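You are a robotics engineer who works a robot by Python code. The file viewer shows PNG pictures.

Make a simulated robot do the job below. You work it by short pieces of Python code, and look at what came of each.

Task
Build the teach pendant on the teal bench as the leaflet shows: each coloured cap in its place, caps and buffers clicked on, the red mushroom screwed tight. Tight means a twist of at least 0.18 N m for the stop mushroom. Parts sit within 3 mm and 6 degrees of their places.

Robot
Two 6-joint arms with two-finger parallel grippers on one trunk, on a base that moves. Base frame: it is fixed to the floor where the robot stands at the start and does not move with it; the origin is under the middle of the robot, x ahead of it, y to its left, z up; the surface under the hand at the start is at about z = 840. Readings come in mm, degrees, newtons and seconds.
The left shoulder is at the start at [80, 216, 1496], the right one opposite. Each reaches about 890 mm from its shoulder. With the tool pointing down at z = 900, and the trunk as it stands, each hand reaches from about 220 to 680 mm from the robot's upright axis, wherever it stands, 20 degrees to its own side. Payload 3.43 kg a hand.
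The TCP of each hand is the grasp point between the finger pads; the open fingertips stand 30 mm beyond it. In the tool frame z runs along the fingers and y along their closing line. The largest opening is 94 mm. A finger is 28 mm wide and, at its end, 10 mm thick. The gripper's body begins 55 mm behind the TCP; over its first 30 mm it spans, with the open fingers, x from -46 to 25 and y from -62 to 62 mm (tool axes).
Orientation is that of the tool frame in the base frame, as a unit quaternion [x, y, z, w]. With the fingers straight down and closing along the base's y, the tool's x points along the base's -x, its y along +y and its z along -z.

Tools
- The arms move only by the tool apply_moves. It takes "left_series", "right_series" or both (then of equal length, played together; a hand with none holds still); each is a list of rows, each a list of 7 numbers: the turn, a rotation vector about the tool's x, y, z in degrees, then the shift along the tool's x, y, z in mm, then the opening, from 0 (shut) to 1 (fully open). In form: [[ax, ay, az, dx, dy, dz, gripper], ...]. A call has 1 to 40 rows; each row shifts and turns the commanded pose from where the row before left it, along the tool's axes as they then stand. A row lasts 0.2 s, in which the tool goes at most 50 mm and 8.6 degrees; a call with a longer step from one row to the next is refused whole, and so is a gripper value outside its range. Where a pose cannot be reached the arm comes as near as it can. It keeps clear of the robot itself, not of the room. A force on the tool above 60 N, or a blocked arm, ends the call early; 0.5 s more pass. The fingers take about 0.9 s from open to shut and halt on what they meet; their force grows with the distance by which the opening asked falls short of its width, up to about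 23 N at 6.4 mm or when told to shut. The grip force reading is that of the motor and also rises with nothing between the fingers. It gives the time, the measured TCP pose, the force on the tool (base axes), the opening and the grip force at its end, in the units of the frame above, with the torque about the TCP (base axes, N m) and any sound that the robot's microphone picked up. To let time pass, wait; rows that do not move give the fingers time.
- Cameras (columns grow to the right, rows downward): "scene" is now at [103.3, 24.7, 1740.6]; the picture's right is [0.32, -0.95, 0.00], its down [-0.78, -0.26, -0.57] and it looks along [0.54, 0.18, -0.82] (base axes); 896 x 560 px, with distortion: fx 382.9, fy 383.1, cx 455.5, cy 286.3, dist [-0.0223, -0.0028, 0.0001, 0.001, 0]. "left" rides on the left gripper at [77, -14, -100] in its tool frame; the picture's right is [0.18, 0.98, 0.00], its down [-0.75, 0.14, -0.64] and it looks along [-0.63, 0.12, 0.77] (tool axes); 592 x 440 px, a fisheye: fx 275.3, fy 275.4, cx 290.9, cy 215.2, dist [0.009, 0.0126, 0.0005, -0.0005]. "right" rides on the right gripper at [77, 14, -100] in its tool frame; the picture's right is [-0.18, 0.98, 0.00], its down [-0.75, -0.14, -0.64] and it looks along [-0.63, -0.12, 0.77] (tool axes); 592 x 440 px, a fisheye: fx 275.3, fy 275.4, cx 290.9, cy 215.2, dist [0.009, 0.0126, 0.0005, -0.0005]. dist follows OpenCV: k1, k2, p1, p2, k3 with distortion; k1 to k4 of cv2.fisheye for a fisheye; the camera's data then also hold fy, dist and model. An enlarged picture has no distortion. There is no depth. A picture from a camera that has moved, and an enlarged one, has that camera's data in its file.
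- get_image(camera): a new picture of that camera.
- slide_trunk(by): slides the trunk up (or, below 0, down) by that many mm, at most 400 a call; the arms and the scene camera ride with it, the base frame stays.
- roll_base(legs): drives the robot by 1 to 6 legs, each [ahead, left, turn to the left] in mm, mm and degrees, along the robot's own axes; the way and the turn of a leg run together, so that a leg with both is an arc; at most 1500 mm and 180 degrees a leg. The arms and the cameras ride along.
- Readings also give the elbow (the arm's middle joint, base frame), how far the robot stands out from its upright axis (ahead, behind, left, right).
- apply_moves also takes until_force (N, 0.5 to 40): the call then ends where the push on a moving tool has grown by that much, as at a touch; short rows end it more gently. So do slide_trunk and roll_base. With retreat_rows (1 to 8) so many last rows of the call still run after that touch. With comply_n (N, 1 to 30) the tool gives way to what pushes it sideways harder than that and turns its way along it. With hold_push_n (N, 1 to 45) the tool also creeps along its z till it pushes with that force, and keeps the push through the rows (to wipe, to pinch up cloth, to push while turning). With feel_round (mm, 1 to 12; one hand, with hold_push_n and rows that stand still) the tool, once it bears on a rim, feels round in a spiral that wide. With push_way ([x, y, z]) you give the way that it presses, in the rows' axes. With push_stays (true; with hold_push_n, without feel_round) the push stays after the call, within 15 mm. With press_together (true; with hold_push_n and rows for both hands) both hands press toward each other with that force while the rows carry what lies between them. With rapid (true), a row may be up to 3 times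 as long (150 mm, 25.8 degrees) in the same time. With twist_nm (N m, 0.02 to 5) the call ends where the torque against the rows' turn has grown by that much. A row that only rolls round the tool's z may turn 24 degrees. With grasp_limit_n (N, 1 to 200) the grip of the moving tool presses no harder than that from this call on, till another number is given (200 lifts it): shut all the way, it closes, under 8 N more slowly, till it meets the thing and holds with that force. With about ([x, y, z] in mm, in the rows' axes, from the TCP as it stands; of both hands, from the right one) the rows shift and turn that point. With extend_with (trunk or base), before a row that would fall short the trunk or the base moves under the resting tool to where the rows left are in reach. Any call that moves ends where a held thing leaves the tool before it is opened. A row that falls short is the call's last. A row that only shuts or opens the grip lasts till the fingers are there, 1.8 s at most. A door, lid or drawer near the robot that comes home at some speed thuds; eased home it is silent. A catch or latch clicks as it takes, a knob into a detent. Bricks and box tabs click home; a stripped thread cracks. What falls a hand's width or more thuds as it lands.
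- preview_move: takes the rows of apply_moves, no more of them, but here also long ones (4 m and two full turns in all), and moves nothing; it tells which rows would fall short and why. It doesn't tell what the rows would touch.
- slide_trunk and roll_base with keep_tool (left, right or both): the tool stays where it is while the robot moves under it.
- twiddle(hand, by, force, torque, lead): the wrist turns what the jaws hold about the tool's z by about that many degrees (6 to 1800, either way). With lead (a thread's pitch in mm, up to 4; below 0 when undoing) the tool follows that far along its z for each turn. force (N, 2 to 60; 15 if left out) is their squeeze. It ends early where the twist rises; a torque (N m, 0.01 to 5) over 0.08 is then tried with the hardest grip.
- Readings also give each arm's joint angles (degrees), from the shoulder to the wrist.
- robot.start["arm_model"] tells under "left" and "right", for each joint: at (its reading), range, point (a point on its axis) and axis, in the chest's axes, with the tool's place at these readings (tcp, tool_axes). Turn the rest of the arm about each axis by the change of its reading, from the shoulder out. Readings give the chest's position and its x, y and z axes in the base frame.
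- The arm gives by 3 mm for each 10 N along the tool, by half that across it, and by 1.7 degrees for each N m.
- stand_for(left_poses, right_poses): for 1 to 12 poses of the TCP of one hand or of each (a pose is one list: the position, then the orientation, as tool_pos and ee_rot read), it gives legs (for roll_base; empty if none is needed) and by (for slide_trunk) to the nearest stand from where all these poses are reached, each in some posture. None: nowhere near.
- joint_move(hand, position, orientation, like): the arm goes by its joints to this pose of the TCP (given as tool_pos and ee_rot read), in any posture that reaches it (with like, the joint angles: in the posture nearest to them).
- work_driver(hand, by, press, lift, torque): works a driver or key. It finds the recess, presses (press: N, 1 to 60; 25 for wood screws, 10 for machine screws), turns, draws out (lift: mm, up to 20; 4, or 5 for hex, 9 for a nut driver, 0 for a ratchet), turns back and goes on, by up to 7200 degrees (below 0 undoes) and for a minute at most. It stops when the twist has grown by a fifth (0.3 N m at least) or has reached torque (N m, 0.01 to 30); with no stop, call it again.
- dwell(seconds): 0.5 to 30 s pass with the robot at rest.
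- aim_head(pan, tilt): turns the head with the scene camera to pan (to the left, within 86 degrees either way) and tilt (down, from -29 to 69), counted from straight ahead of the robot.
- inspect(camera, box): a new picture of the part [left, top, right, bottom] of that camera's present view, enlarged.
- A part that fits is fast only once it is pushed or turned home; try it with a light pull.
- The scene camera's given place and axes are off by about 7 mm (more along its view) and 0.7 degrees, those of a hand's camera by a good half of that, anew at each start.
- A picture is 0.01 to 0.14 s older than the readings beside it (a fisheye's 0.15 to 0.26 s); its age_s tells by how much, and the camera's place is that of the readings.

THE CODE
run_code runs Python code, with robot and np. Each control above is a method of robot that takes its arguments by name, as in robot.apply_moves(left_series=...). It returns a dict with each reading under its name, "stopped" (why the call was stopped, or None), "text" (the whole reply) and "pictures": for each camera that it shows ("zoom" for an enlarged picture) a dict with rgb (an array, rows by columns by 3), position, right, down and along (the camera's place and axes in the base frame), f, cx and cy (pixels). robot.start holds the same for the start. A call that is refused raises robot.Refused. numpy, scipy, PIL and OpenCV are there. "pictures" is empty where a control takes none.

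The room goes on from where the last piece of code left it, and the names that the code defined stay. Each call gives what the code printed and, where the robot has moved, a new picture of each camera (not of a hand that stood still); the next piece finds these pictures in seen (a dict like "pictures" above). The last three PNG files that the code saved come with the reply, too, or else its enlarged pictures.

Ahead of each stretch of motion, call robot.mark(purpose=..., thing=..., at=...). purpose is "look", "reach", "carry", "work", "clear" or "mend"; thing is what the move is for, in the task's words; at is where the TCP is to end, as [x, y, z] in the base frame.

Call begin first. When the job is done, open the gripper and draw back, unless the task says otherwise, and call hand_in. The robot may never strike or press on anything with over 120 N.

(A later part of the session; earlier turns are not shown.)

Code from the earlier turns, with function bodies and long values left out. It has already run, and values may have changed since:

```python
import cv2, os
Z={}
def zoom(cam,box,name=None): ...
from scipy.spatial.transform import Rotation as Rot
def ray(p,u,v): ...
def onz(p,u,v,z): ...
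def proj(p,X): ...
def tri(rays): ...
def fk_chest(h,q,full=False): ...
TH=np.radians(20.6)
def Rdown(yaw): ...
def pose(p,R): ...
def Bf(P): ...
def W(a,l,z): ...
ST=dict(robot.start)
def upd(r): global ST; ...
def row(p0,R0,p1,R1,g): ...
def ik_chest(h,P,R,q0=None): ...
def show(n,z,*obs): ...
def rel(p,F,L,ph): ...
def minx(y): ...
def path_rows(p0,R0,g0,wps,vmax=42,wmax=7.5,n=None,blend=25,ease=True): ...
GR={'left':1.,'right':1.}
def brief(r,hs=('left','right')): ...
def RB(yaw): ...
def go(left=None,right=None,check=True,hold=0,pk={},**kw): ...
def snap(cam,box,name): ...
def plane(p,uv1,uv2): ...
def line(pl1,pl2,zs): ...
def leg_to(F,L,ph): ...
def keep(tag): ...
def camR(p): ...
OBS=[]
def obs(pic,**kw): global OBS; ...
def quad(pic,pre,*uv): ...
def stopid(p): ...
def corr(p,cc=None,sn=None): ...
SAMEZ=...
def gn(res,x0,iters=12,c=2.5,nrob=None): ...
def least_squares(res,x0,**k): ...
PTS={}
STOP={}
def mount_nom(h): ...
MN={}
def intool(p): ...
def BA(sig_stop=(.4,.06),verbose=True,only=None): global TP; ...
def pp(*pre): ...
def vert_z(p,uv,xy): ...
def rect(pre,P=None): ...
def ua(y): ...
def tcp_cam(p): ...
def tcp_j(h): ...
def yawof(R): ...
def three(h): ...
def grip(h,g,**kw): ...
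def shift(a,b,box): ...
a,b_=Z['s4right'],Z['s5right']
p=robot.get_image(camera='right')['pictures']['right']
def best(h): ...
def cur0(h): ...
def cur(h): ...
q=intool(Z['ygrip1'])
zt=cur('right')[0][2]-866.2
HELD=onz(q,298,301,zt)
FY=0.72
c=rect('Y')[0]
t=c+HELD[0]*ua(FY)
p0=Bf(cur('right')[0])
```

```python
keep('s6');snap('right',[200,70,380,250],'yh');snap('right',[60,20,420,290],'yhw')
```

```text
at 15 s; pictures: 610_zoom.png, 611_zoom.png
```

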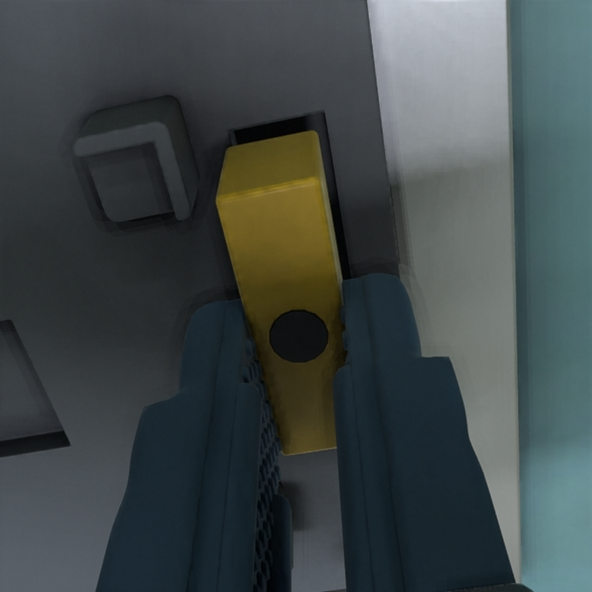

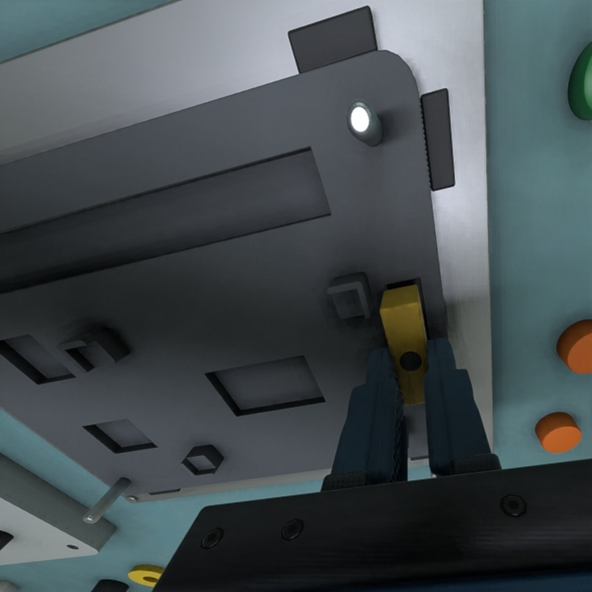

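```python
obs('yh',Ynr=(228,130),Ynl=(325,111),Bnl=(12,319),Bfl=(70,446))
obs('yhw',Snl=(311,147),Sfl=(331,214),Bfr=(237,416),Bnr=(205,373),Rnr=(82,425),Rnl=(126,418),Rfl=(157,447),Rfr=(114,453),Wnl=(28,335),Wfl=(75,377),Wfr=(38,384),pnl=(359,118),pfr=(89,519),s2=(132,498))
obs('s4right',rcap=None)
names=BA(sig_stop=(.8,.08))
def tool_from(p):
    """tool pose (world) as seen by this picture, after the fit"""
    q=corr(p);m=intool(p);Rt=camR(q)@camR(m).T;return q['position']-Rt@m['position'],Rt
Pt,Rt=tool_from(Z['yh']);print(Bf(Pt),yawof(Rt),Bf(cur('right')[0]),STOP[stopid(Z['yh'])])
for n in('Ynr','Ynl','Yfr','Yfl'): print(n,Rt.T@(PTS[n]-Pt))
print(rect('yb'),rect('Y'),Bf(tool_from(Z['ygrip0'])[0]))
q=intool(Z['yh'])
for uv in [(216,199),(319,177),(283,455),(298,335)]: print(onz(q,*uv,19))
for uv in [(226,148),(317,130)]: print(onz(q,*uv,42))
```

```text
rms 0.86 worst [('r2fix', 'Bnl', 3.1, 2.6), ('r2fix', 'pnr', 2.4, 0.9), ('r2fix', 'pfl', 2.3, 2.1), ('b2', 'Ynr', 2.2, 1.6), ('b2', 'pnr', 2.0, 1.1), ('r2y', 'ybnl', 1.9, 0.6)]
scene [-6.93  3.1   0.09 -0.85 -0.52 -0.29] +- [2.15 2.13 2.09 0.12 0.13 0.1 ]
left [ 0.63 -0.8   1.21  0.23  0.    0.15] +- [0.47 0.93 1.35 0.21 0.15 0.1 ]
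right [-1.24 -0.3   3.76 -0.16 -0.01  0.42] +- [0.27 0.81 1.29 0.1  0.08 0.08]
tips [ 3.49 29.42 -0.22 13.91]
[605.   161.87 911.28] 0.8034476300322844 [604.8  162.34 910.28] [-1.74 -0.19  0.44 -0.   -0.04 -0.02]
Ynr [35.94 -7.33 49.16]
Ynl [35.79  9.91 49.18]
Yfr [-15.45  -7.07  49.13]
Yfl [-15.22   9.96  49.15]
(array([805.66, -82.97, 866.28]), np.float64(14.226293343045255), np.float64(49.377820291532615), np.float64(15.401139717065455)) (array([594.7 , 163.15, 862.13]), np.float64(0.9703722122462517), np.float64(51.2022756673605), np.float64(17.138470139237366)) [816.84 -80.86 886.54]
[35.04 -7.33 19.  ]
[35.27  8.09 19.  ]
[-13.67  -7.4   19.  ]
[10.54  0.16 19.  ]
[35.16 -7.36 42.  ]
[35.05  8.26 42.  ]
at 15 s; pictures: none, as the robot has not moved
```

```python
def mv(h,rows,**kw):
    rows=[list(map(float,r_)) for r_ in rows]
    r=upd(robot.apply_moves(**{h+'_series':rows},**kw));GR[h]=rows[-1][6];brief(r,(h,));return r
def lower(h,dx,dy,dz,f=5,rz=0,step=3,first=2,**kw):
    g=GR[h];n=int(np.ceil((dz-first)/step))
    return mv(h,[[0,0,rz,dx,dy,first,g]]+[[0,0,0,0,0,(dz-first)/n,g]]*n,until_force=f,**kw)
robot.mark(purpose='carry',thing='yellow block',at=W(605,163,897).tolist())
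r=lower('right',-.3,1.0,17,f=4)
snap('right',[200,70,380,250],'yh2')
```

```text
t=17.2 stopped=stopped in row 6 (right hand): the force on the tool changed by as much as was asked; the commanded pose now lies on the row's line, as far along as the tool got
 right B=[605.9 163.4 898.1] yaw=0.74 tilt=[-0.11  0.03] F=[ 0.4 -0.4  0.3] T=[-0.07  0.02  0.03] w=15.1 gf=23.3 
 right joints allow a turn about the tool's z of: [100.0, -240.0] | stopped in row 6 (right hand): the force on the tool changed by as much as was asked; the commanded pose now lies on the row's line, as far along as the tool got
at 17 s; pictures: scene, right, 613_zoom.png
```

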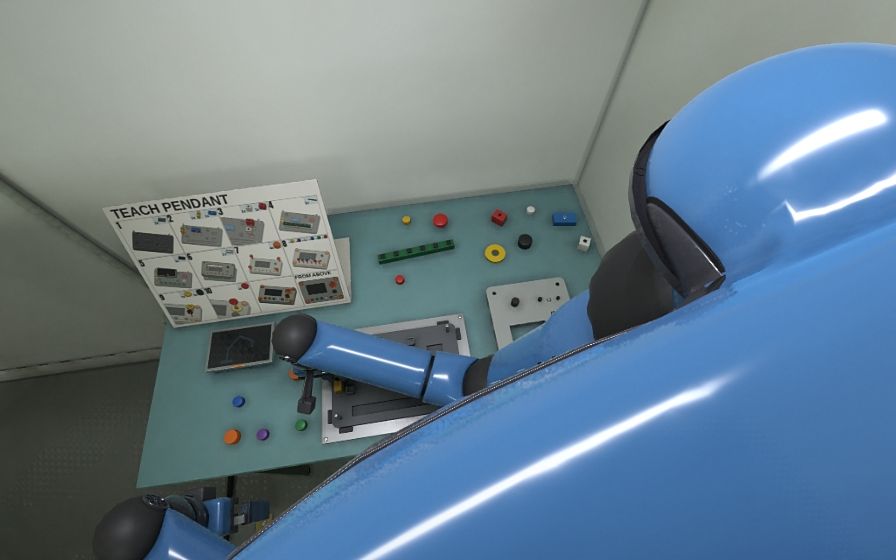

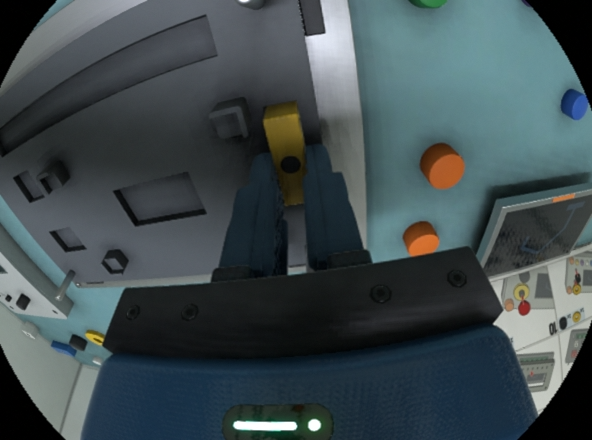

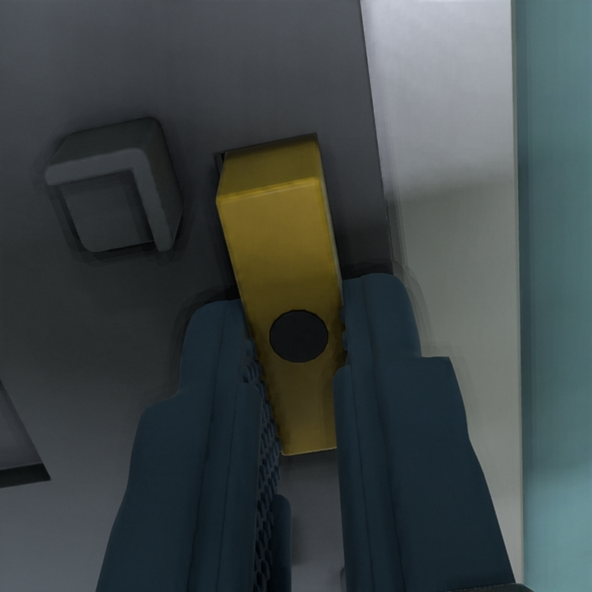

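```python
snap('scene',[478,180,608,268],'farR2');snap('scene',[368,205,478,292],'farM2');snap('scene',[475,262,595,350],'cover2')
```

```text
at 17 s; pictures: 615_zoom.png, 616_zoom.png, 617_zoom.png
```

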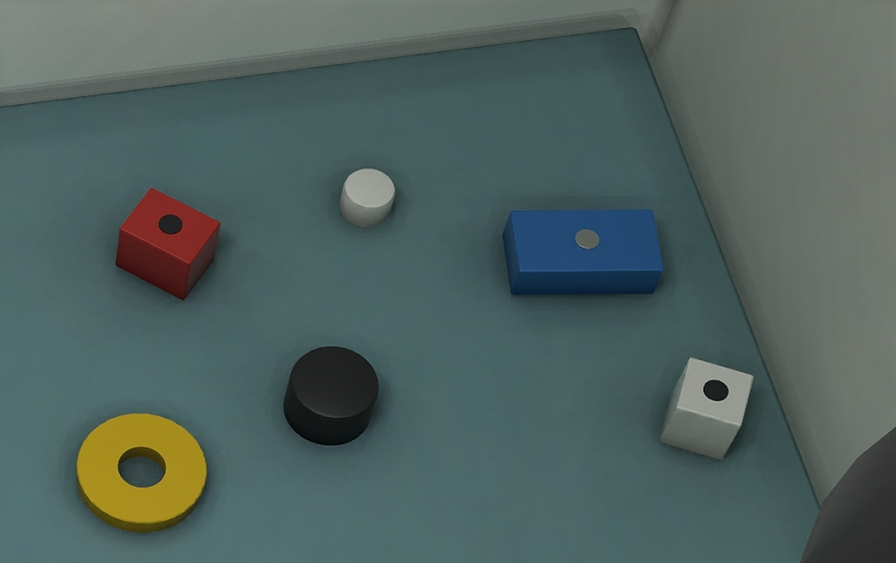

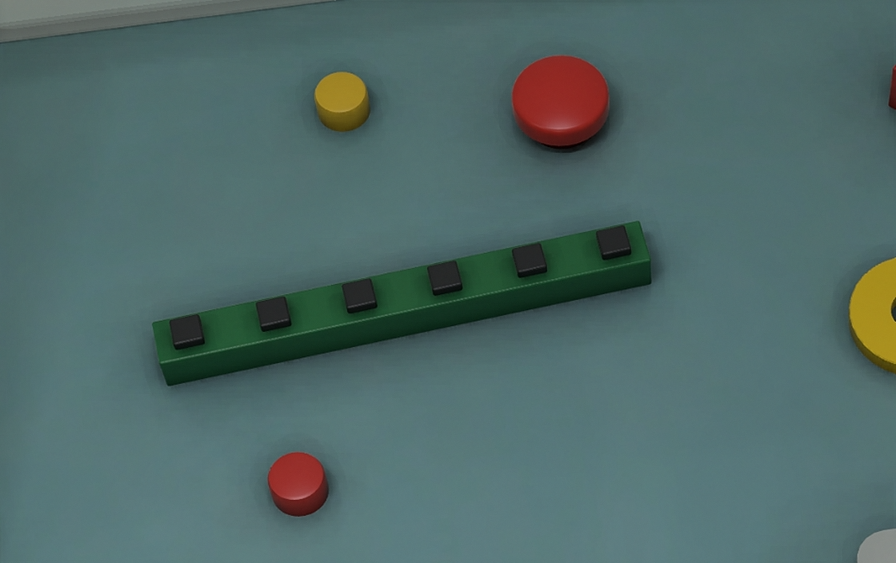

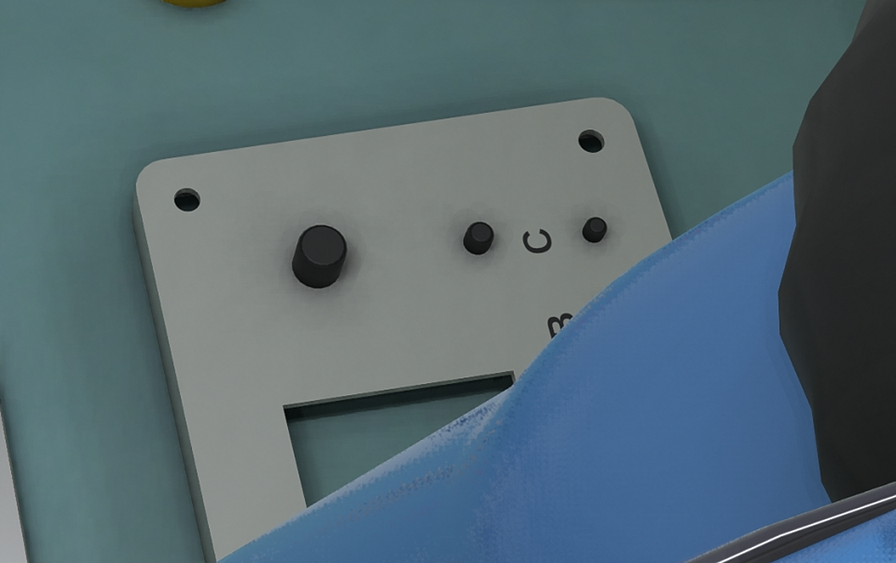

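```python
obs('farR',bdot=(646,209),wdot=(773,359),rdot=(200,153),wcap=(414,146),knob=(361,319),ring=(149,387),bcBR=(718,23))
quad('farR','bb',(566,176),(721,188),(727,247),(568,235));quad('farR','wb',(749,326),(815,350),(798,394),(731,371));quad('farR','rb',(184,119),(254,157),(217,192),(146,153))
obs('farR2',bdot=(587,239),wdot=(715,390),rdot=(170,224),wcap=(369,188),knob=(333,382),ring=(142,467),bcBR=(635,28))
quad('farR2','bb',(511,210),(654,210),(663,270),(518,271));quad('farR2','wb',(690,358),(753,375),(741,424),(677,406));quad('farR2','rb',(151,188),(221,223),(190,264),(119,229))
obs('farM2',rcap=(297,477),k1=(186,329),k2=(273,311),k3=(359,293),k4=(444,275),k5=(528,257),k6=(613,240),ycap=(342,92),mush=(561,93))
quad('farM2','st',(153,323),(640,222),(651,259),(161,361));quad('farM','st',(134,263),(611,218),(617,248),(138,294))
obs('cover2',chfr=(187,199),chnr=(591,141),mstem=(323,245),kstem=(481,232),c6=(596,225))
obs('cover',mstem=(280,99),kstem=(386,105),c6=(465,108),c5=(478,160),c4=(492,213),c3=(507,268),c2=(522,326),c1=(538,386))
obs('r2',mstem=(443,412),kstem=(393,429),c6=(358,440),c5=(338,422),c4=(318,402),c3=(296,381))
obs('s2right',ring=(118,97),rdot=(65,157),knob=(56,76));obs('s3right',ring=(91,115),rdot=(39,182));obs('s4right',ring=(98,222))
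SAMEZ+=[['bdot']+['bb'+s for s in('fl','fr','nr','nl')],['wdot']+['wb'+s for s in('fl','fr','nr','nl')],['rdot']+['rb'+s for s in('fl','fr','nr','nl')],['st'+s for s in('fl','fr','nr','nl')],['c%d'%i for i in range(1,7)]]
names=BA(sig_stop=(.8,.08))
for k in('bb','wb','rb','st'): print(k,rect(k))
pp('bdot','wdot','rdot','wcap','knob','ring','bc','ycap','mush','rcap','mstem','kstem','c')
# wall corner (vertical conduit) from two head views
o,d=ray(corr(Z['s0scene']),634,100);o2,d2=ray(corr(Z['s3scene']),612,84);o3,d3=ray(corr(Z['s2scene']),880,455)
A=np.array([d[:2],-d2[:2]]).T
print('wall foot',Bf(onz(corr(Z['s1right']),243,0,0)),Bf(onz(corr(Z['s1right']),261,100,0)),Bf(onz(corr(Z['s1right']),258,0,0)))
```

```text
rms 0.82 worst [('s2right', 'knob', 3.8, 3.1), ('r2fix', 'Bnl', 3.1, 2.7), ('r2fix', 'pnr', 2.3, 0.9), ('r2fix', 'pfl', 2.3, 2.2), ('b2', 'Ynr', 2.2, 1.6), ('b2', 'rcap', 2.0, 1.4)]
scene [-6.28  2.82  0.73 -0.88 -0.55 -0.26] +- [1.9  1.98 1.97 0.11 0.12 0.09]
left [ 0.61 -0.77  1.37  0.23  0.    0.15] +- [0.47 0.93 1.33 0.21 0.15 0.1 ]
right [-1.21 -0.24  3.93 -0.16 -0.01  0.41] +- [0.26 0.8  1.27 0.09 0.08 0.08]
tips [ 3.39 29.38 -0.28 13.89]
bb (array([ 948.49, -431.19,  857.13]), np.float64(-8.405987794439273), np.float64(31.43539365831339), np.float64(60.00952644770346))
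wb (array([ 862.17, -457.35,  866.86]), np.float64(-28.31888992879141), np.float64(24.548922065545483), np.float64(25.224879383993848))
rb (array([ 972.73, -258.55,  868.6 ]), np.float64(-41.624889048040195), np.float64(25.1869388990239), np.float64(33.210890841351386))
st (array([902.1 , -29.96, 861.45]), np.float64(5.525755595607878), np.float64(17.48195952231792), np.float64(194.6007081118005))
rcap [829.6  18.6 854.7]; chfl [ 506.7 -204.8  867.5]; chnl [ 508.7 -358.8  867.5]; chnr [ 752.4 -355.4  867.5]; chfr [ 750.6 -201.6  867.5]; ycap [1006.   -13.6  855.7]; mush [ 984.  -102.2  866.6]; bdot [ 949.2 -431.6  857.1]; wdot [ 862.5 -457.4  866.9]; rdot [ 973.7 -258.7  868.6]; wcap [ 994.4 -350.6  849.2]; knob [ 893.7 -310.5  858.7]; ring [ 870.5 -228.6  850.3]; bcBR [1073.1 -493.5  837.9]; mstem [ 718.5 -243.8  882.2]; kstem [ 718.3 -303.1  875.2]; c6 [ 715.5 -345.8  874.1]; c5 [ 681.2 -346.2  874.1]; c4 [ 647.5 -346.6  874.1]; c3 [ 613.9 -347.4  874.1]
wall foot [ 116.98 -528.3     0.  ] [ 528.37 -524.45    0.  ] [ 127.1  -474.26    0.  ]
at 17 s; pictures: none, as the robot has not moved
```

```python
def release(h,g,thing,up=0):
    p,R=cur(h);robot.mark(purpose='clear',thing=thing,at=(p+[0,0,up]).tolist())
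    return grip(h,g)
release('right',.29,'yellow block')
c,yw,_,_=rect('bb');p0=Bf(cur('right')[0])
robot.mark(purpose='reach',thing='blue block',at=W(c[0],c[1],881).tolist())
r=go(right=[(W(p0[0],p0[1],950),RB(FY),.29),(W(c[0],c[1],945),RB(yw),.9),(W(c[0],c[1],881),RB(yw),.9)],pk=dict(vmax=45,blend=30))
```

```text
t=18.0 stopped=None
 right B=[604.2 163.5 898.1] yaw=0.74 tilt=[-0.09  0.09] F=[ 0.1  0.1 -1. ] T=[ 0.02 -0.02  0.06] w=27.0 gf=0.1 
 right joints allow a turn about the tool's z of: [100.0, -240.0]
t=22.7 stopped=None
 right B=[ 949.3 -432.   879.8] yaw=-8.23 tilt=[-0.33  0.07] F=[-0.2 -0.  -0.1] T=[ 0.    0.01 -0.04] w=84.8 gf=0.0 
 right joints allow a turn about the tool's z of: [180.0, -150.0]
at 23 s; pictures: scene, right
```

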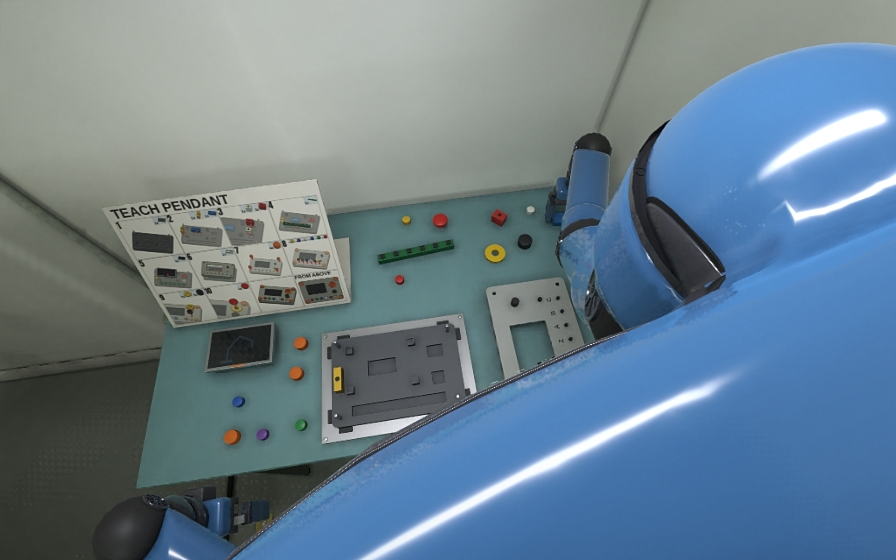

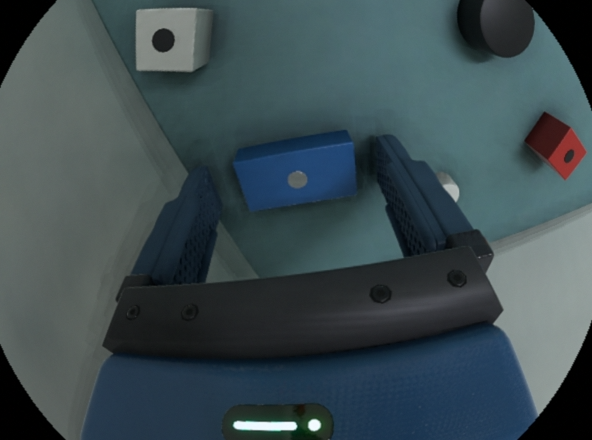

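```python
keep('s7');snap('right',[190,70,390,270],'bg0');snap('scene',[315,310,485,445],'fx3')
```

```text
at 23 s; pictures: 622_zoom.png, 623_zoom.png
```

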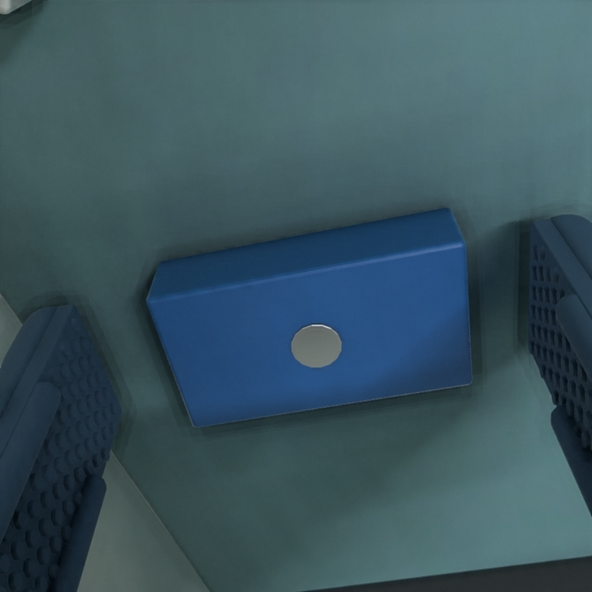

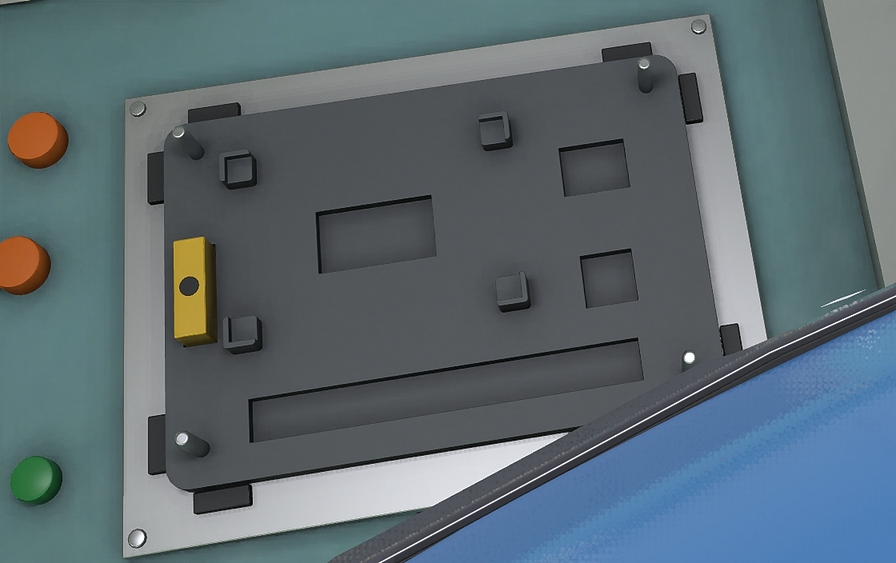

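```python
snap('right',[120,0,230,90],'w7');snap('right',[505,100,592,190],'r7')
obs('bg0',bdot=(316,345));quad('bg0','bb',(473,384),(194,428),(146,302),(467,243))
obs('fx3',s1=(137,108),s2=(698,26),s4=(137,538),pfl=(179,132),pfr=(644,63),pnl=(182,439),pnr=(689,357))
quad('fx3','B',(316,212),(432,195),(437,254),(319,274));quad('fx3','R',(559,148),(624,139),(630,186),(565,197));quad('fx3','W',(580,257),(631,249),(638,300),(586,308));quad('fx3','S',(249,399),(638,338),(643,379),(251,443))
robot.mark(purpose='reach',thing='blue block',at=ST['right_tool_pos'])
r=grip('right',0)
snap('right',[190,70,390,270],'bg1')
```

```text
t=24.2 stopped=None
 right B=[ 949.1 -431.9  880. ] yaw=-8.18 tilt=[-0.28  0.05] F=[-0.7 -1.2  0.8] T=[-0.04  0.01 -0.01] w=59.3 gf=23.1 
 right joints allow a turn about the tool's z of: [180.0, -150.0]
at 24 s; pictures: scene, right, 624_zoom.png, 625_zoom.png, 627_zoom.png
```

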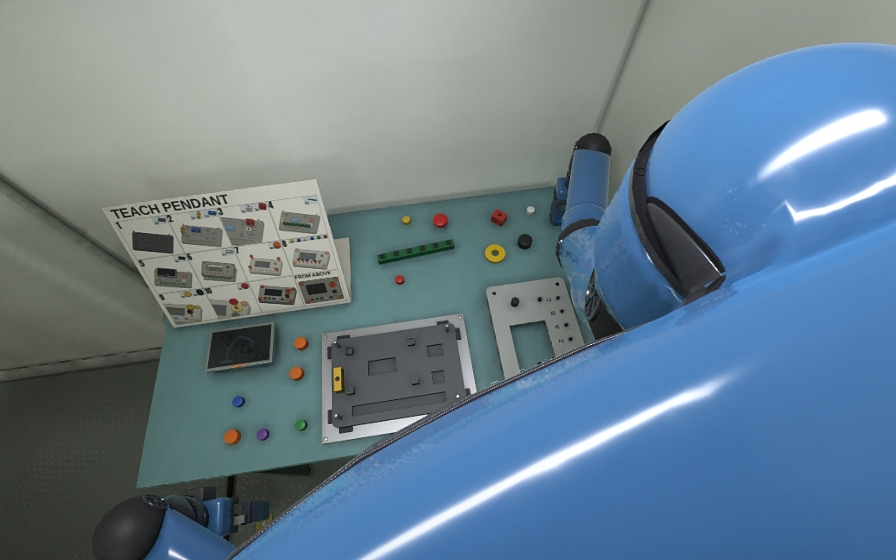

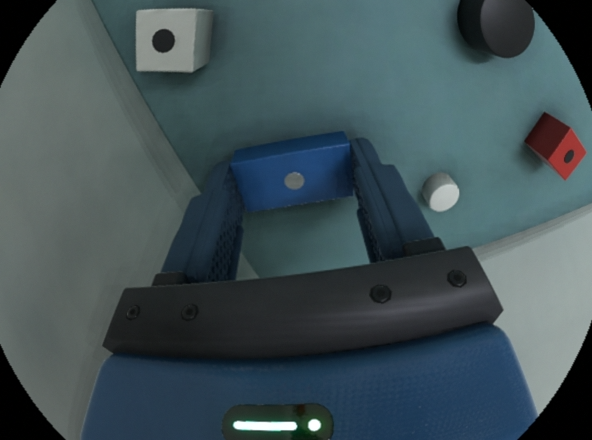

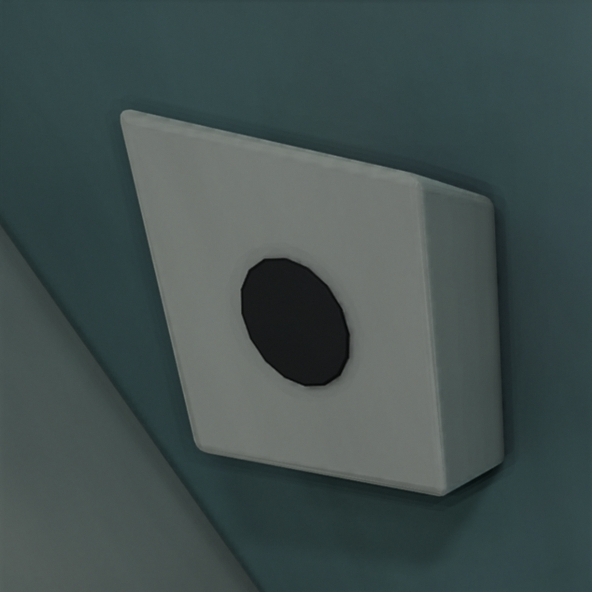

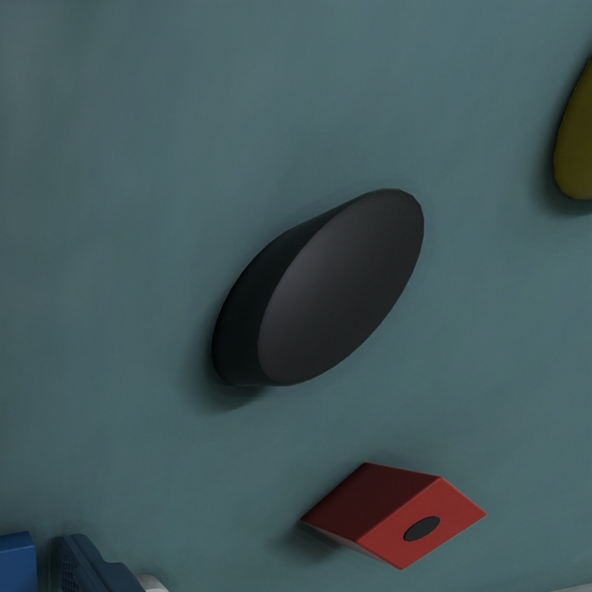

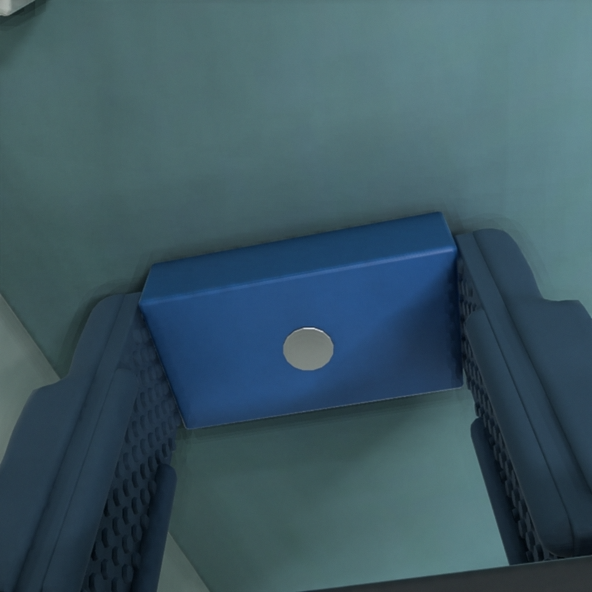

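```python
keep('s8')
obs('w7',wdot=(295,321));quad('w7','wb',(445,497),(196,449),(119,109),(422,178))
obs('r7',rdot=(422,528));quad('r7','rb',(402,570),(355,542),(441,476),(487,514)) 
obs('r7',rbfl=None,rbfr=None,rbnr=None,rbnl=None)
obs('s8right',wcap=(444,197))
names=BA(sig_stop=(.8,.08))
for k in('bb','wb','rb','B'): print(k,rect(k))
print([(s,proj(corr(Z['r7']),PTS['rb'+s]).round(0)) for s in('fl','fr','nr','nl')])
Pt,Rt=tool_from(Z['bg0']);zt=(Rt.T@(PTS['bdot']-Pt))[2];print('tool',Bf(Pt),'top in tool',zt)
print('bench',vert_z(Z['bg0'],(159,264),PTS['bbnr']),vert_z(Z['bg0'],(449,207),PTS['bbnl']),vert_z(Z['w7'],(494,200),PTS['wbnl']),vert_z(Z['w7'],(505,462),PTS['wbfl']))
q=intool(Z['bg1'])
for uv in [(139,304),(458,246),(464,386),(186,430),(308,348)]: print(onz(q,*uv,zt))
HELD=onz(q,308,348,zt)
def tcp_for(c,held,yaw):  # bench position of the TCP that puts the held point over c
    R=Rot.from_euler('z',yaw,degrees=True).as_matrix()@np.diag([-1.,1,-1]);return np.array(c)-R@np.r_[held[:2],0]
t=tcp_for(rect('B')[0],HELD,FY);p0=Bf(cur('right')[0])
robot.mark(purpose='carry',thing='blue block',at=W(t[0],t[1],905).tolist())
r=go(right=[(W(p0[0],p0[1],950),RB(-8),0),(W(t[0],t[1],950),RB(FY),0),(W(t[0],t[1],905),RB(FY),0)],pk=dict(vmax=40,blend=30))
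print(t)
```

```text
rms 0.85 worst [('s2right', 'knob', 4.2, 3.5), ('r2fix', 'Bnl', 3.0, 2.6), ('r2fix', 'pfl', 2.4, 2.2), ('r2fix', 'pnr', 2.3, 0.9), ('b2', 'Ynr', 2.2, 1.6), ('b2', 'Rfl', 2.0, 1.3)]
scene [-6.95  3.49  1.13 -0.85 -0.52 -0.36] +- [1.62 1.77 1.66 0.1  0.1  0.07]
left [ 0.55 -0.73  1.66  0.24  0.02  0.13] +- [0.46 0.92 1.28 0.2  0.15 0.1 ]
right [-1.35 -0.21  4.22 -0.15  0.04  0.38] +- [0.25 0.79 1.22 0.09 0.07 0.06]
tips [ 3.18 29.32 -0.31 13.87]
bb (array([ 949.45, -430.73,  857.64]), np.float64(-8.02428822655016), np.float64(31.412094359372325), np.float64(60.10815357884224))
wb (array([ 863.  , -456.71,  867.7 ]), np.float64(-29.086707571363565), np.float64(25.451120736870646), np.float64(25.551529090252366))
rb (array([ 974.19, -258.3 ,  867.79]), np.float64(-41.513324368049915), np.float64(25.245080147630294), np.float64(33.24116737264608))
B (array([614.22,  71.43, 861.9 ]), np.float64(0.7363760638433674), np.float64(32.675552400564825), np.float64(60.837489126911514))
[('fl', array([[406., 568.]])), ('fr', array([[359., 540.]])), ('nr', array([[446., 476.]])), ('nl', array([[494., 512.]]))]
tool [ 948.53 -432.44  879.78] top in tool 22.125718638722024
bench (np.float64(841.7648537212734), np.float64(0.0010583617622787218)) (np.float64(840.5816518870374), np.float64(0.48506521131390024)) (np.float64(843.2873031617972), np.float64(0.010023146777061733)) (np.float64(842.3670709037774), np.float64(0.00269569249190458))
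[ 14.63 -29.74  22.13]
[14.85 30.29 22.13]
[-16.68  30.07  22.13]
[-16.93 -30.01  22.13]
[-1.25 -0.06 22.13]
t=28.9 stopped=None
 right B=[613.4  75.2 903.7] yaw=0.30 tilt=[0.06 0.2 ] F=[ 0.3 -0.2 -0.5] T=[ 0.03 -0.    0.  ] w=59.3 gf=23.4 
 right joints allow a turn about the tool's z of: [110.0, -230.0]
[612.97  71.47 861.9 ]
at 29 s; pictures: scene, right
```

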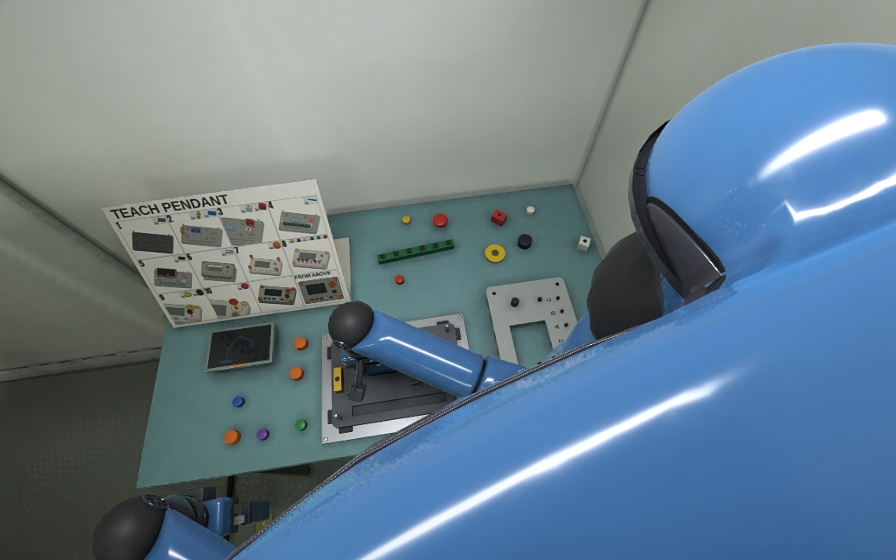

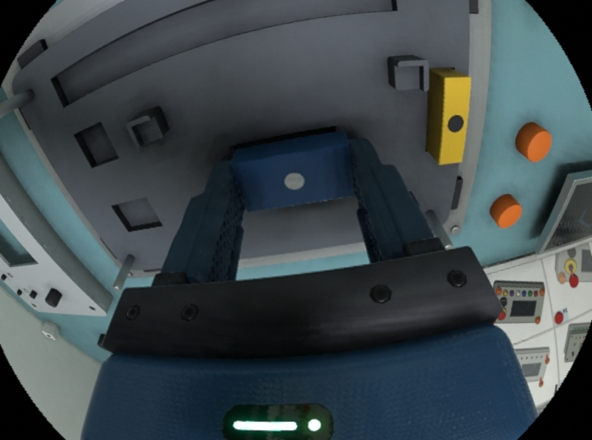

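```python
keep('s9');snap('right',[190,60,390,260],'bh');snap('right',[70,10,510,290],'bhw')
```

```text
at 29 s; pictures: 632_zoom.png, 633_zoom.png
```

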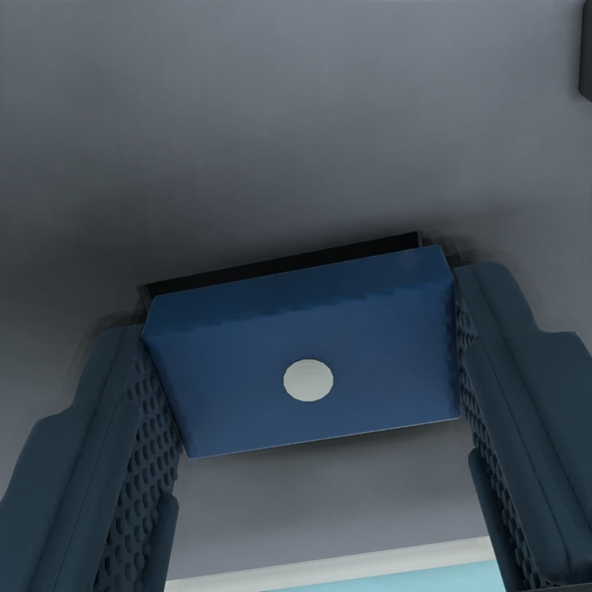

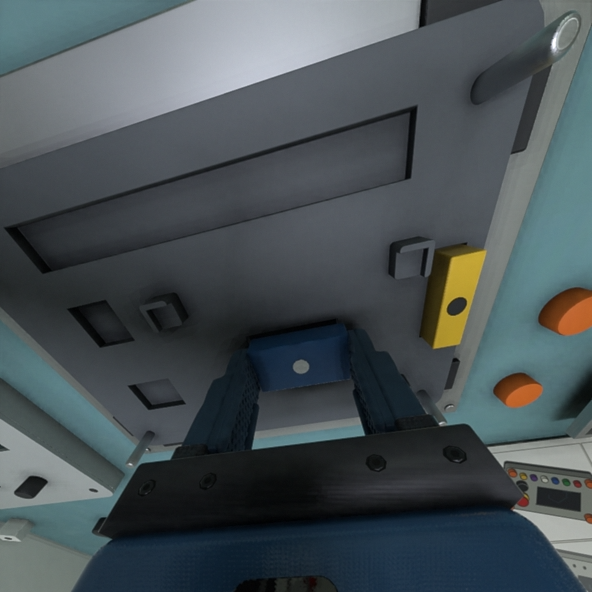

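```python
obs('bh',Bnr=(137,286),Bnl=(421,231))
obs('bhw',Snl=(417,105),Sfl=(411,178),Snr=(4,227),Sfr=(44,274),Wnr=(67,308),Wnl=(105,299),Wfl=(134,341),Wfr=(101,347),Rnr=(128,384),Rnl=(168,378),Rfl=(186,403),Rfr=(150,409),pnl=(567,32),s1=(449,408),pfr=(130,464))
def locate(pics,sig=(1.2,.1),verbose=True):
    """camera pose of one stop against the known points only"""
    sid=stopid(Z[pics[0]]);oo=[o for o in OBS if o[0] in pics and o[1] in PTS]
    def res(x):
        out=[]
        for k,n,uv in oo: out.append((proj(corr(Z[k],sn=x),PTS[n])[0]-uv)/max(1.,Z[k]['f']/500))
        return np.r_[np.concatenate(out),x/np.r_[[sig[0]]*3,[sig[1]]*3]]
    s=gn(res,np.zeros(6),nrob=2*len(oo));STOP[sid]=s.x
    e=np.linalg.norm(s.fun[:-6].reshape(-1,2),axis=1)
    if verbose: print('locate',s.x,'rms',np.sqrt((e**2).mean()).round(2),'worst',oo[e.argmax()][:2],e.max().round(1))
    return tool_from(Z[pics[0]])
Pt,Rt=locate(['bh','bhw']);print(Bf(Pt),yawof(Rt))
for n in('Bnr','Bnl','Bfl','Bfr'): print(n,Rt.T@(PTS[n]-Pt))
q=intool(Z['bh']);zr=(Rt.T@(PTS['Bnr']-Pt))[2]
print('pocket by picture',onz(q,137,286,zr),onz(q,421,231,zr))
print('block bottom',onz(q,154,296,38.1),onz(q,440,244,38.1),'top',onz(q,308,380,22.1),onz(q,189,459,22.1),onz(q,461,418,22.1))
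```

```text
locate [-1.28  0.56  0.14 -0.05 -0.14 -0.11] rms 1.13 worst ('bhw', 'Sfr') 2.3
[613.61  74.65 905.1 ] 0.4323526436635023
Bnr [ 15.52 -33.84  43.07]
Bnl [16.31 27.18 43.23]
Bfl [-16.75  27.02  43.31]
Bfr [-16.77 -33.63  43.2 ]
pocket by picture [ 15.71 -34.07  43.07] [16.09 26.98 43.07]
block bottom [ 14.98 -29.69  38.1 ] [14.8  29.98 38.1 ] top [-1.49 -0.09 22.1 ] [-16.77 -29.68  22.1 ] [-17.06  29.91  22.1 ]
at 29 s; pictures: none, as the robot has not moved
```

```python
CMD={h:list(cur(h)) for h in('left','right')}; NST={'left':1,'right':1}
def track(h,rows,stopped):
    p,R=CMD[h];p=p.copy()
    for r_ in rows:
        p=p+R@np.array(r_[3:6]);R=R@Rot.from_rotvec(np.radians(r_[:3])).as_matrix()
    pm,Rm=cur(h);NST[h]+=1
    d=Rot.from_matrix(R.T@Rm).as_rotvec();k=max(1/NST[h],.15)
    if stopped and np.degrees(np.linalg.norm(d))>1: k=1;NST[h]=1
    LASTD[h]=(Bf(pm-p).round(1),np.degrees(d).round(2))
    CMD[h]=[pm if stopped else p+.5*(pm-p),R@Rot.from_rotvec(d*k).as_matrix()]
LASTD={}
def mv(h,rows,**kw):
    rows=[list(map(float,r_)) for r_ in rows]
    r=upd(robot.apply_moves(**{h+'_series':rows},**kw));GR[h]=rows[-1][6];track(h,rows,r['stopped'] or 'hold_push_n' in kw or 'comply_n' in kw);brief(r,(h,));return r
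def grip(h,g,**kw): return mv(h,[[0,0,0,0,0,0,g]],**kw)
def go(left=None,right=None,check=True,hold=0,pk={},**kw):
    ser={}
    for h,w in(('left',left),('right',right)):
        if w: ser[h]=path_rows(*CMD[h],GR[h],w,**pk)
    n=max(len(v) for v in ser.values())
    for h,w in(('left',left),('right',right)):
        if w:
            if len(ser[h])<n: ser[h]=path_rows(*CMD[h],GR[h],w,**{**pk,'n':n})
            ser[h]+= [[0,0,0,0,0,0,ser[h][-1][6]]]*hold
    args={h+'_series':v for h,v in ser.items()}
    if check:
        t=robot.preview_move(**args)['text']
        if 'every row is in reach' not in t: print('NOT MOVED:',t); return None
    r=upd(robot.apply_moves(**args,**kw))
    for h in ser: GR[h]=ser[h][-1][6];track(h,ser[h],r['stopped'])
    brief(r,tuple(ser));print(' miss',{h:LASTD[h] for h in ser}); return r
def brief(r,hs=('left','right')):
    s='t=%.1f'%r['time_s']
    for h in hs:
        p,R=cur(h); tilt=Bf(R[:,2])[:2]*57.3
        s+=' %s B=%s yaw=%.2f tilt=%s F=%s T=%s w=%.1f gf=%.1f'%(h,Bf(p).round(1),yawof(R),tilt.round(2),Bf(r[h+'_contact_force']).round(1),Bf(r[h+'_wrist_torque']).round(2),r[h+'_grip_width'],r[h+'_grip_force'])
    extra=[l for l in r['text'].split('\n') if not any(l.startswith(k) for k in('time_s','left_','right_','trunk travel','robot x','stands out','chest','head pan','left joints allow','right joints allow'))]
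    print(s,' | '.join(extra))
robot.mark(purpose='carry',thing='blue block',at=W(613,71.4,894).tolist())
r=lower('right',.55,-3.45,14,f=4,rz=-.4,first=1)
snap('right',[190,60,390,260],'bh2')
```

```text
t=30.8 right B=[614.   70.6 892.3] yaw=0.83 tilt=[0.03 0.1 ] F=[-1.3 -0.5  0.5] T=[-0.03  0.09 -0.03] w=59.3 gf=23.0 stopped in row 6 (right hand): the force on the tool changed by as much as was asked; the commanded pose now lies on the row's line, as far along as the tool got
at 31 s; pictures: scene, right, 635_zoom.png
```

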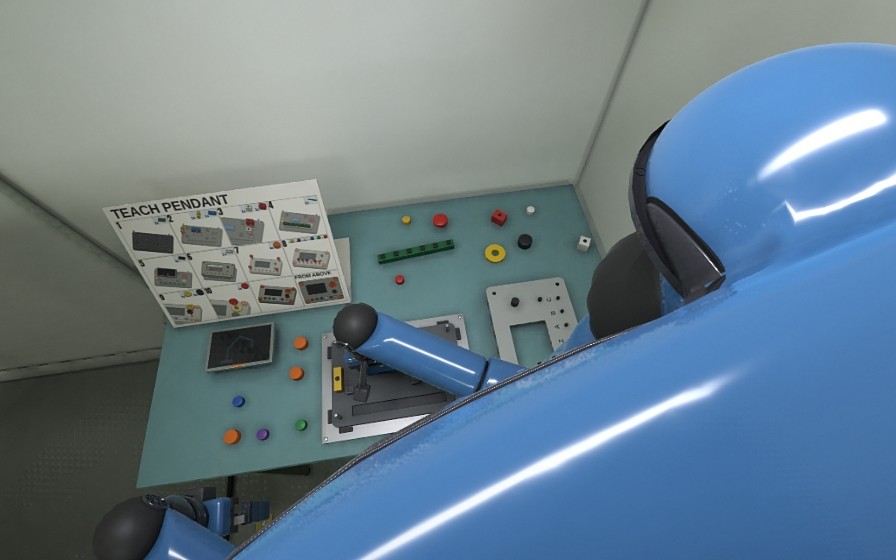

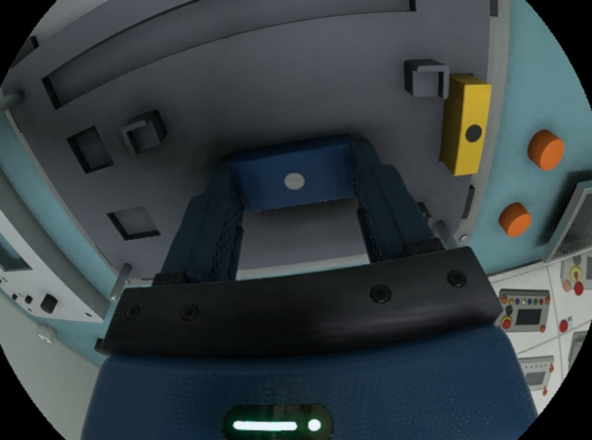

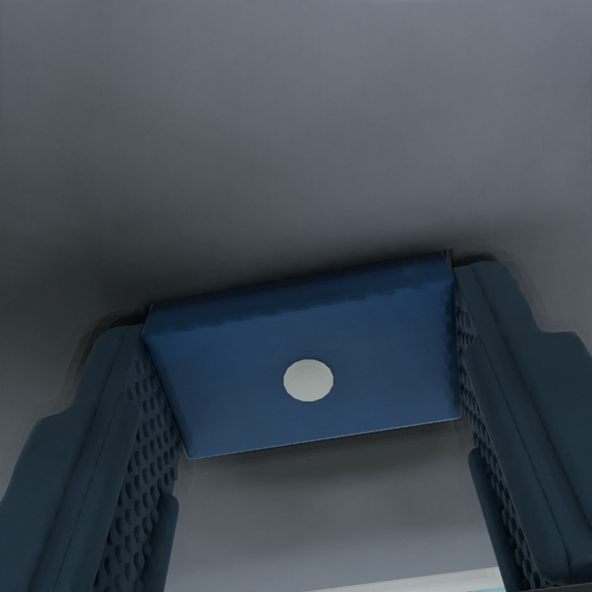

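```python
release('right',.76,'blue block')
c,yw,_,_=rect('wb');p0=Bf(CMD['right'][0]);yw-=90
robot.mark(purpose='reach',thing='white block',at=W(c[0],c[1],884).tolist())
r=go(right=[(W(p0[0],p0[1],948),RB(FY),.76),(W(c[0],c[1],940),RB(yw),.55),(W(c[0],c[1],884),RB(yw),.55)],pk=dict(vmax=42,wmax=8,blend=28))
print(c,yw)
```

```text
t=31.5 right B=[614.2  71.  892.2] yaw=0.83 tilt=[0.03 0.1 ] F=[-0.2  0.6  1. ] T=[ 0.03 -0.01 -0.01] w=71.1 gf=0.0 
t=36.0 right B=[ 862.1 -457.   884.9] yaw=-119.05 tilt=[ 0.09 -0.04] F=[-0.2  0.4  0.9] T=[-0.01  0.01  0.04] w=51.9 gf=0.1 
 miss {'right': (array([-0.9, -0.3,  0.9]), array([-0.1 ,  0.01, -0.04]))}
[ 863.   -456.71  867.7 ] -119.08670757136356
at 36 s; pictures: scene, right
```

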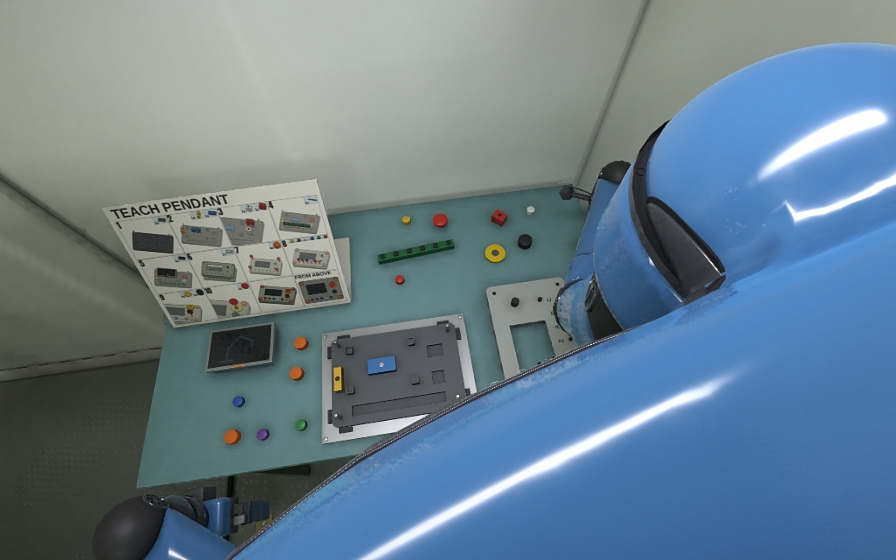

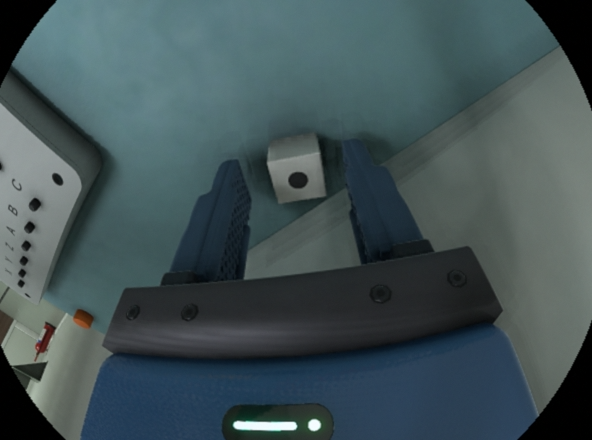

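```python
keep('s10');snap('right',[210,80,370,240],'wg0')
```

```text
at 36 s; pictures: 641_zoom.png
```

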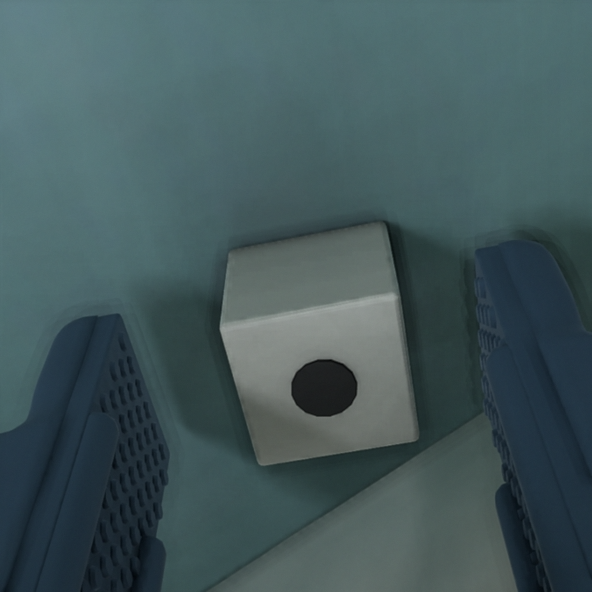

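```python
obs('wg0',wdot=(324,387));quad('wg0','wb',(400,292),(420,441),(259,466),(219,326))
obs('s10right',chnr=(57,179))
robot.mark(purpose='reach',thing='white block',at=ST['right_tool_pos'])
r=grip('right',0)
snap('right',[210,80,370,240],'wg1')
names=BA(sig_stop=(.8,.08));print(rect('wb'))
Pt,Rt=tool_from(Z['wg0']);zt=(Rt.T@(PTS['wdot']-Pt))[2];print('tool',Bf(Pt),'top in tool',zt)
print('bench',vert_z(Z['wg0'],(229,251),PTS['wbnl']),vert_z(Z['wg0'],(385,220),PTS['wbfl']))
```

```text
t=36.9 right B=[ 862.1 -456.9  885.5] yaw=-119.01 tilt=[ 0.16 -0.08] F=[ 1.4 -0.2  2. ] T=[-0.01 -0.01  0.01] w=25.1 gf=22.5 
rms 0.86 worst [('s2right', 'knob', 4.2, 3.5), ('r2fix', 'Bnl', 3.0, 2.6), ('r2fix', 'pnr', 2.5, 0.9), ('r2fix', 'pfl', 2.4, 2.3), ('b2', 'Ynr', 2.2, 1.6), ('yhw', 'Wnl', 2.2, 0.8)]
scene [-7.55  4.12  1.65 -0.8  -0.5  -0.4 ] +- [1.57 1.73 1.53 0.1  0.1  0.07]
left [ 0.46 -0.62  2.97  0.27  0.05  0.15] +- [0.45 0.91 1.15 0.2  0.15 0.1 ]
right [-1.29 -0.21  5.57 -0.16  0.03  0.32] +- [0.23 0.78 1.07 0.08 0.07 0.06]
tips [ 2.2  29.03 -0.4  13.73]
(array([ 864.57, -457.16,  866.4 ]), np.float64(-29.009012342017765), np.float64(25.579183518761077), np.float64(25.63185914692084))
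tool [ 862.18 -456.74  885.5 ] top in tool 19.082613133174185
bench (np.float64(842.0950787997391), np.float64(0.06637674362714922)) (np.float64(841.4096285054968), np.float64(0.10390637992141191))
at 37 s; pictures: scene, right, 643_zoom.png
```

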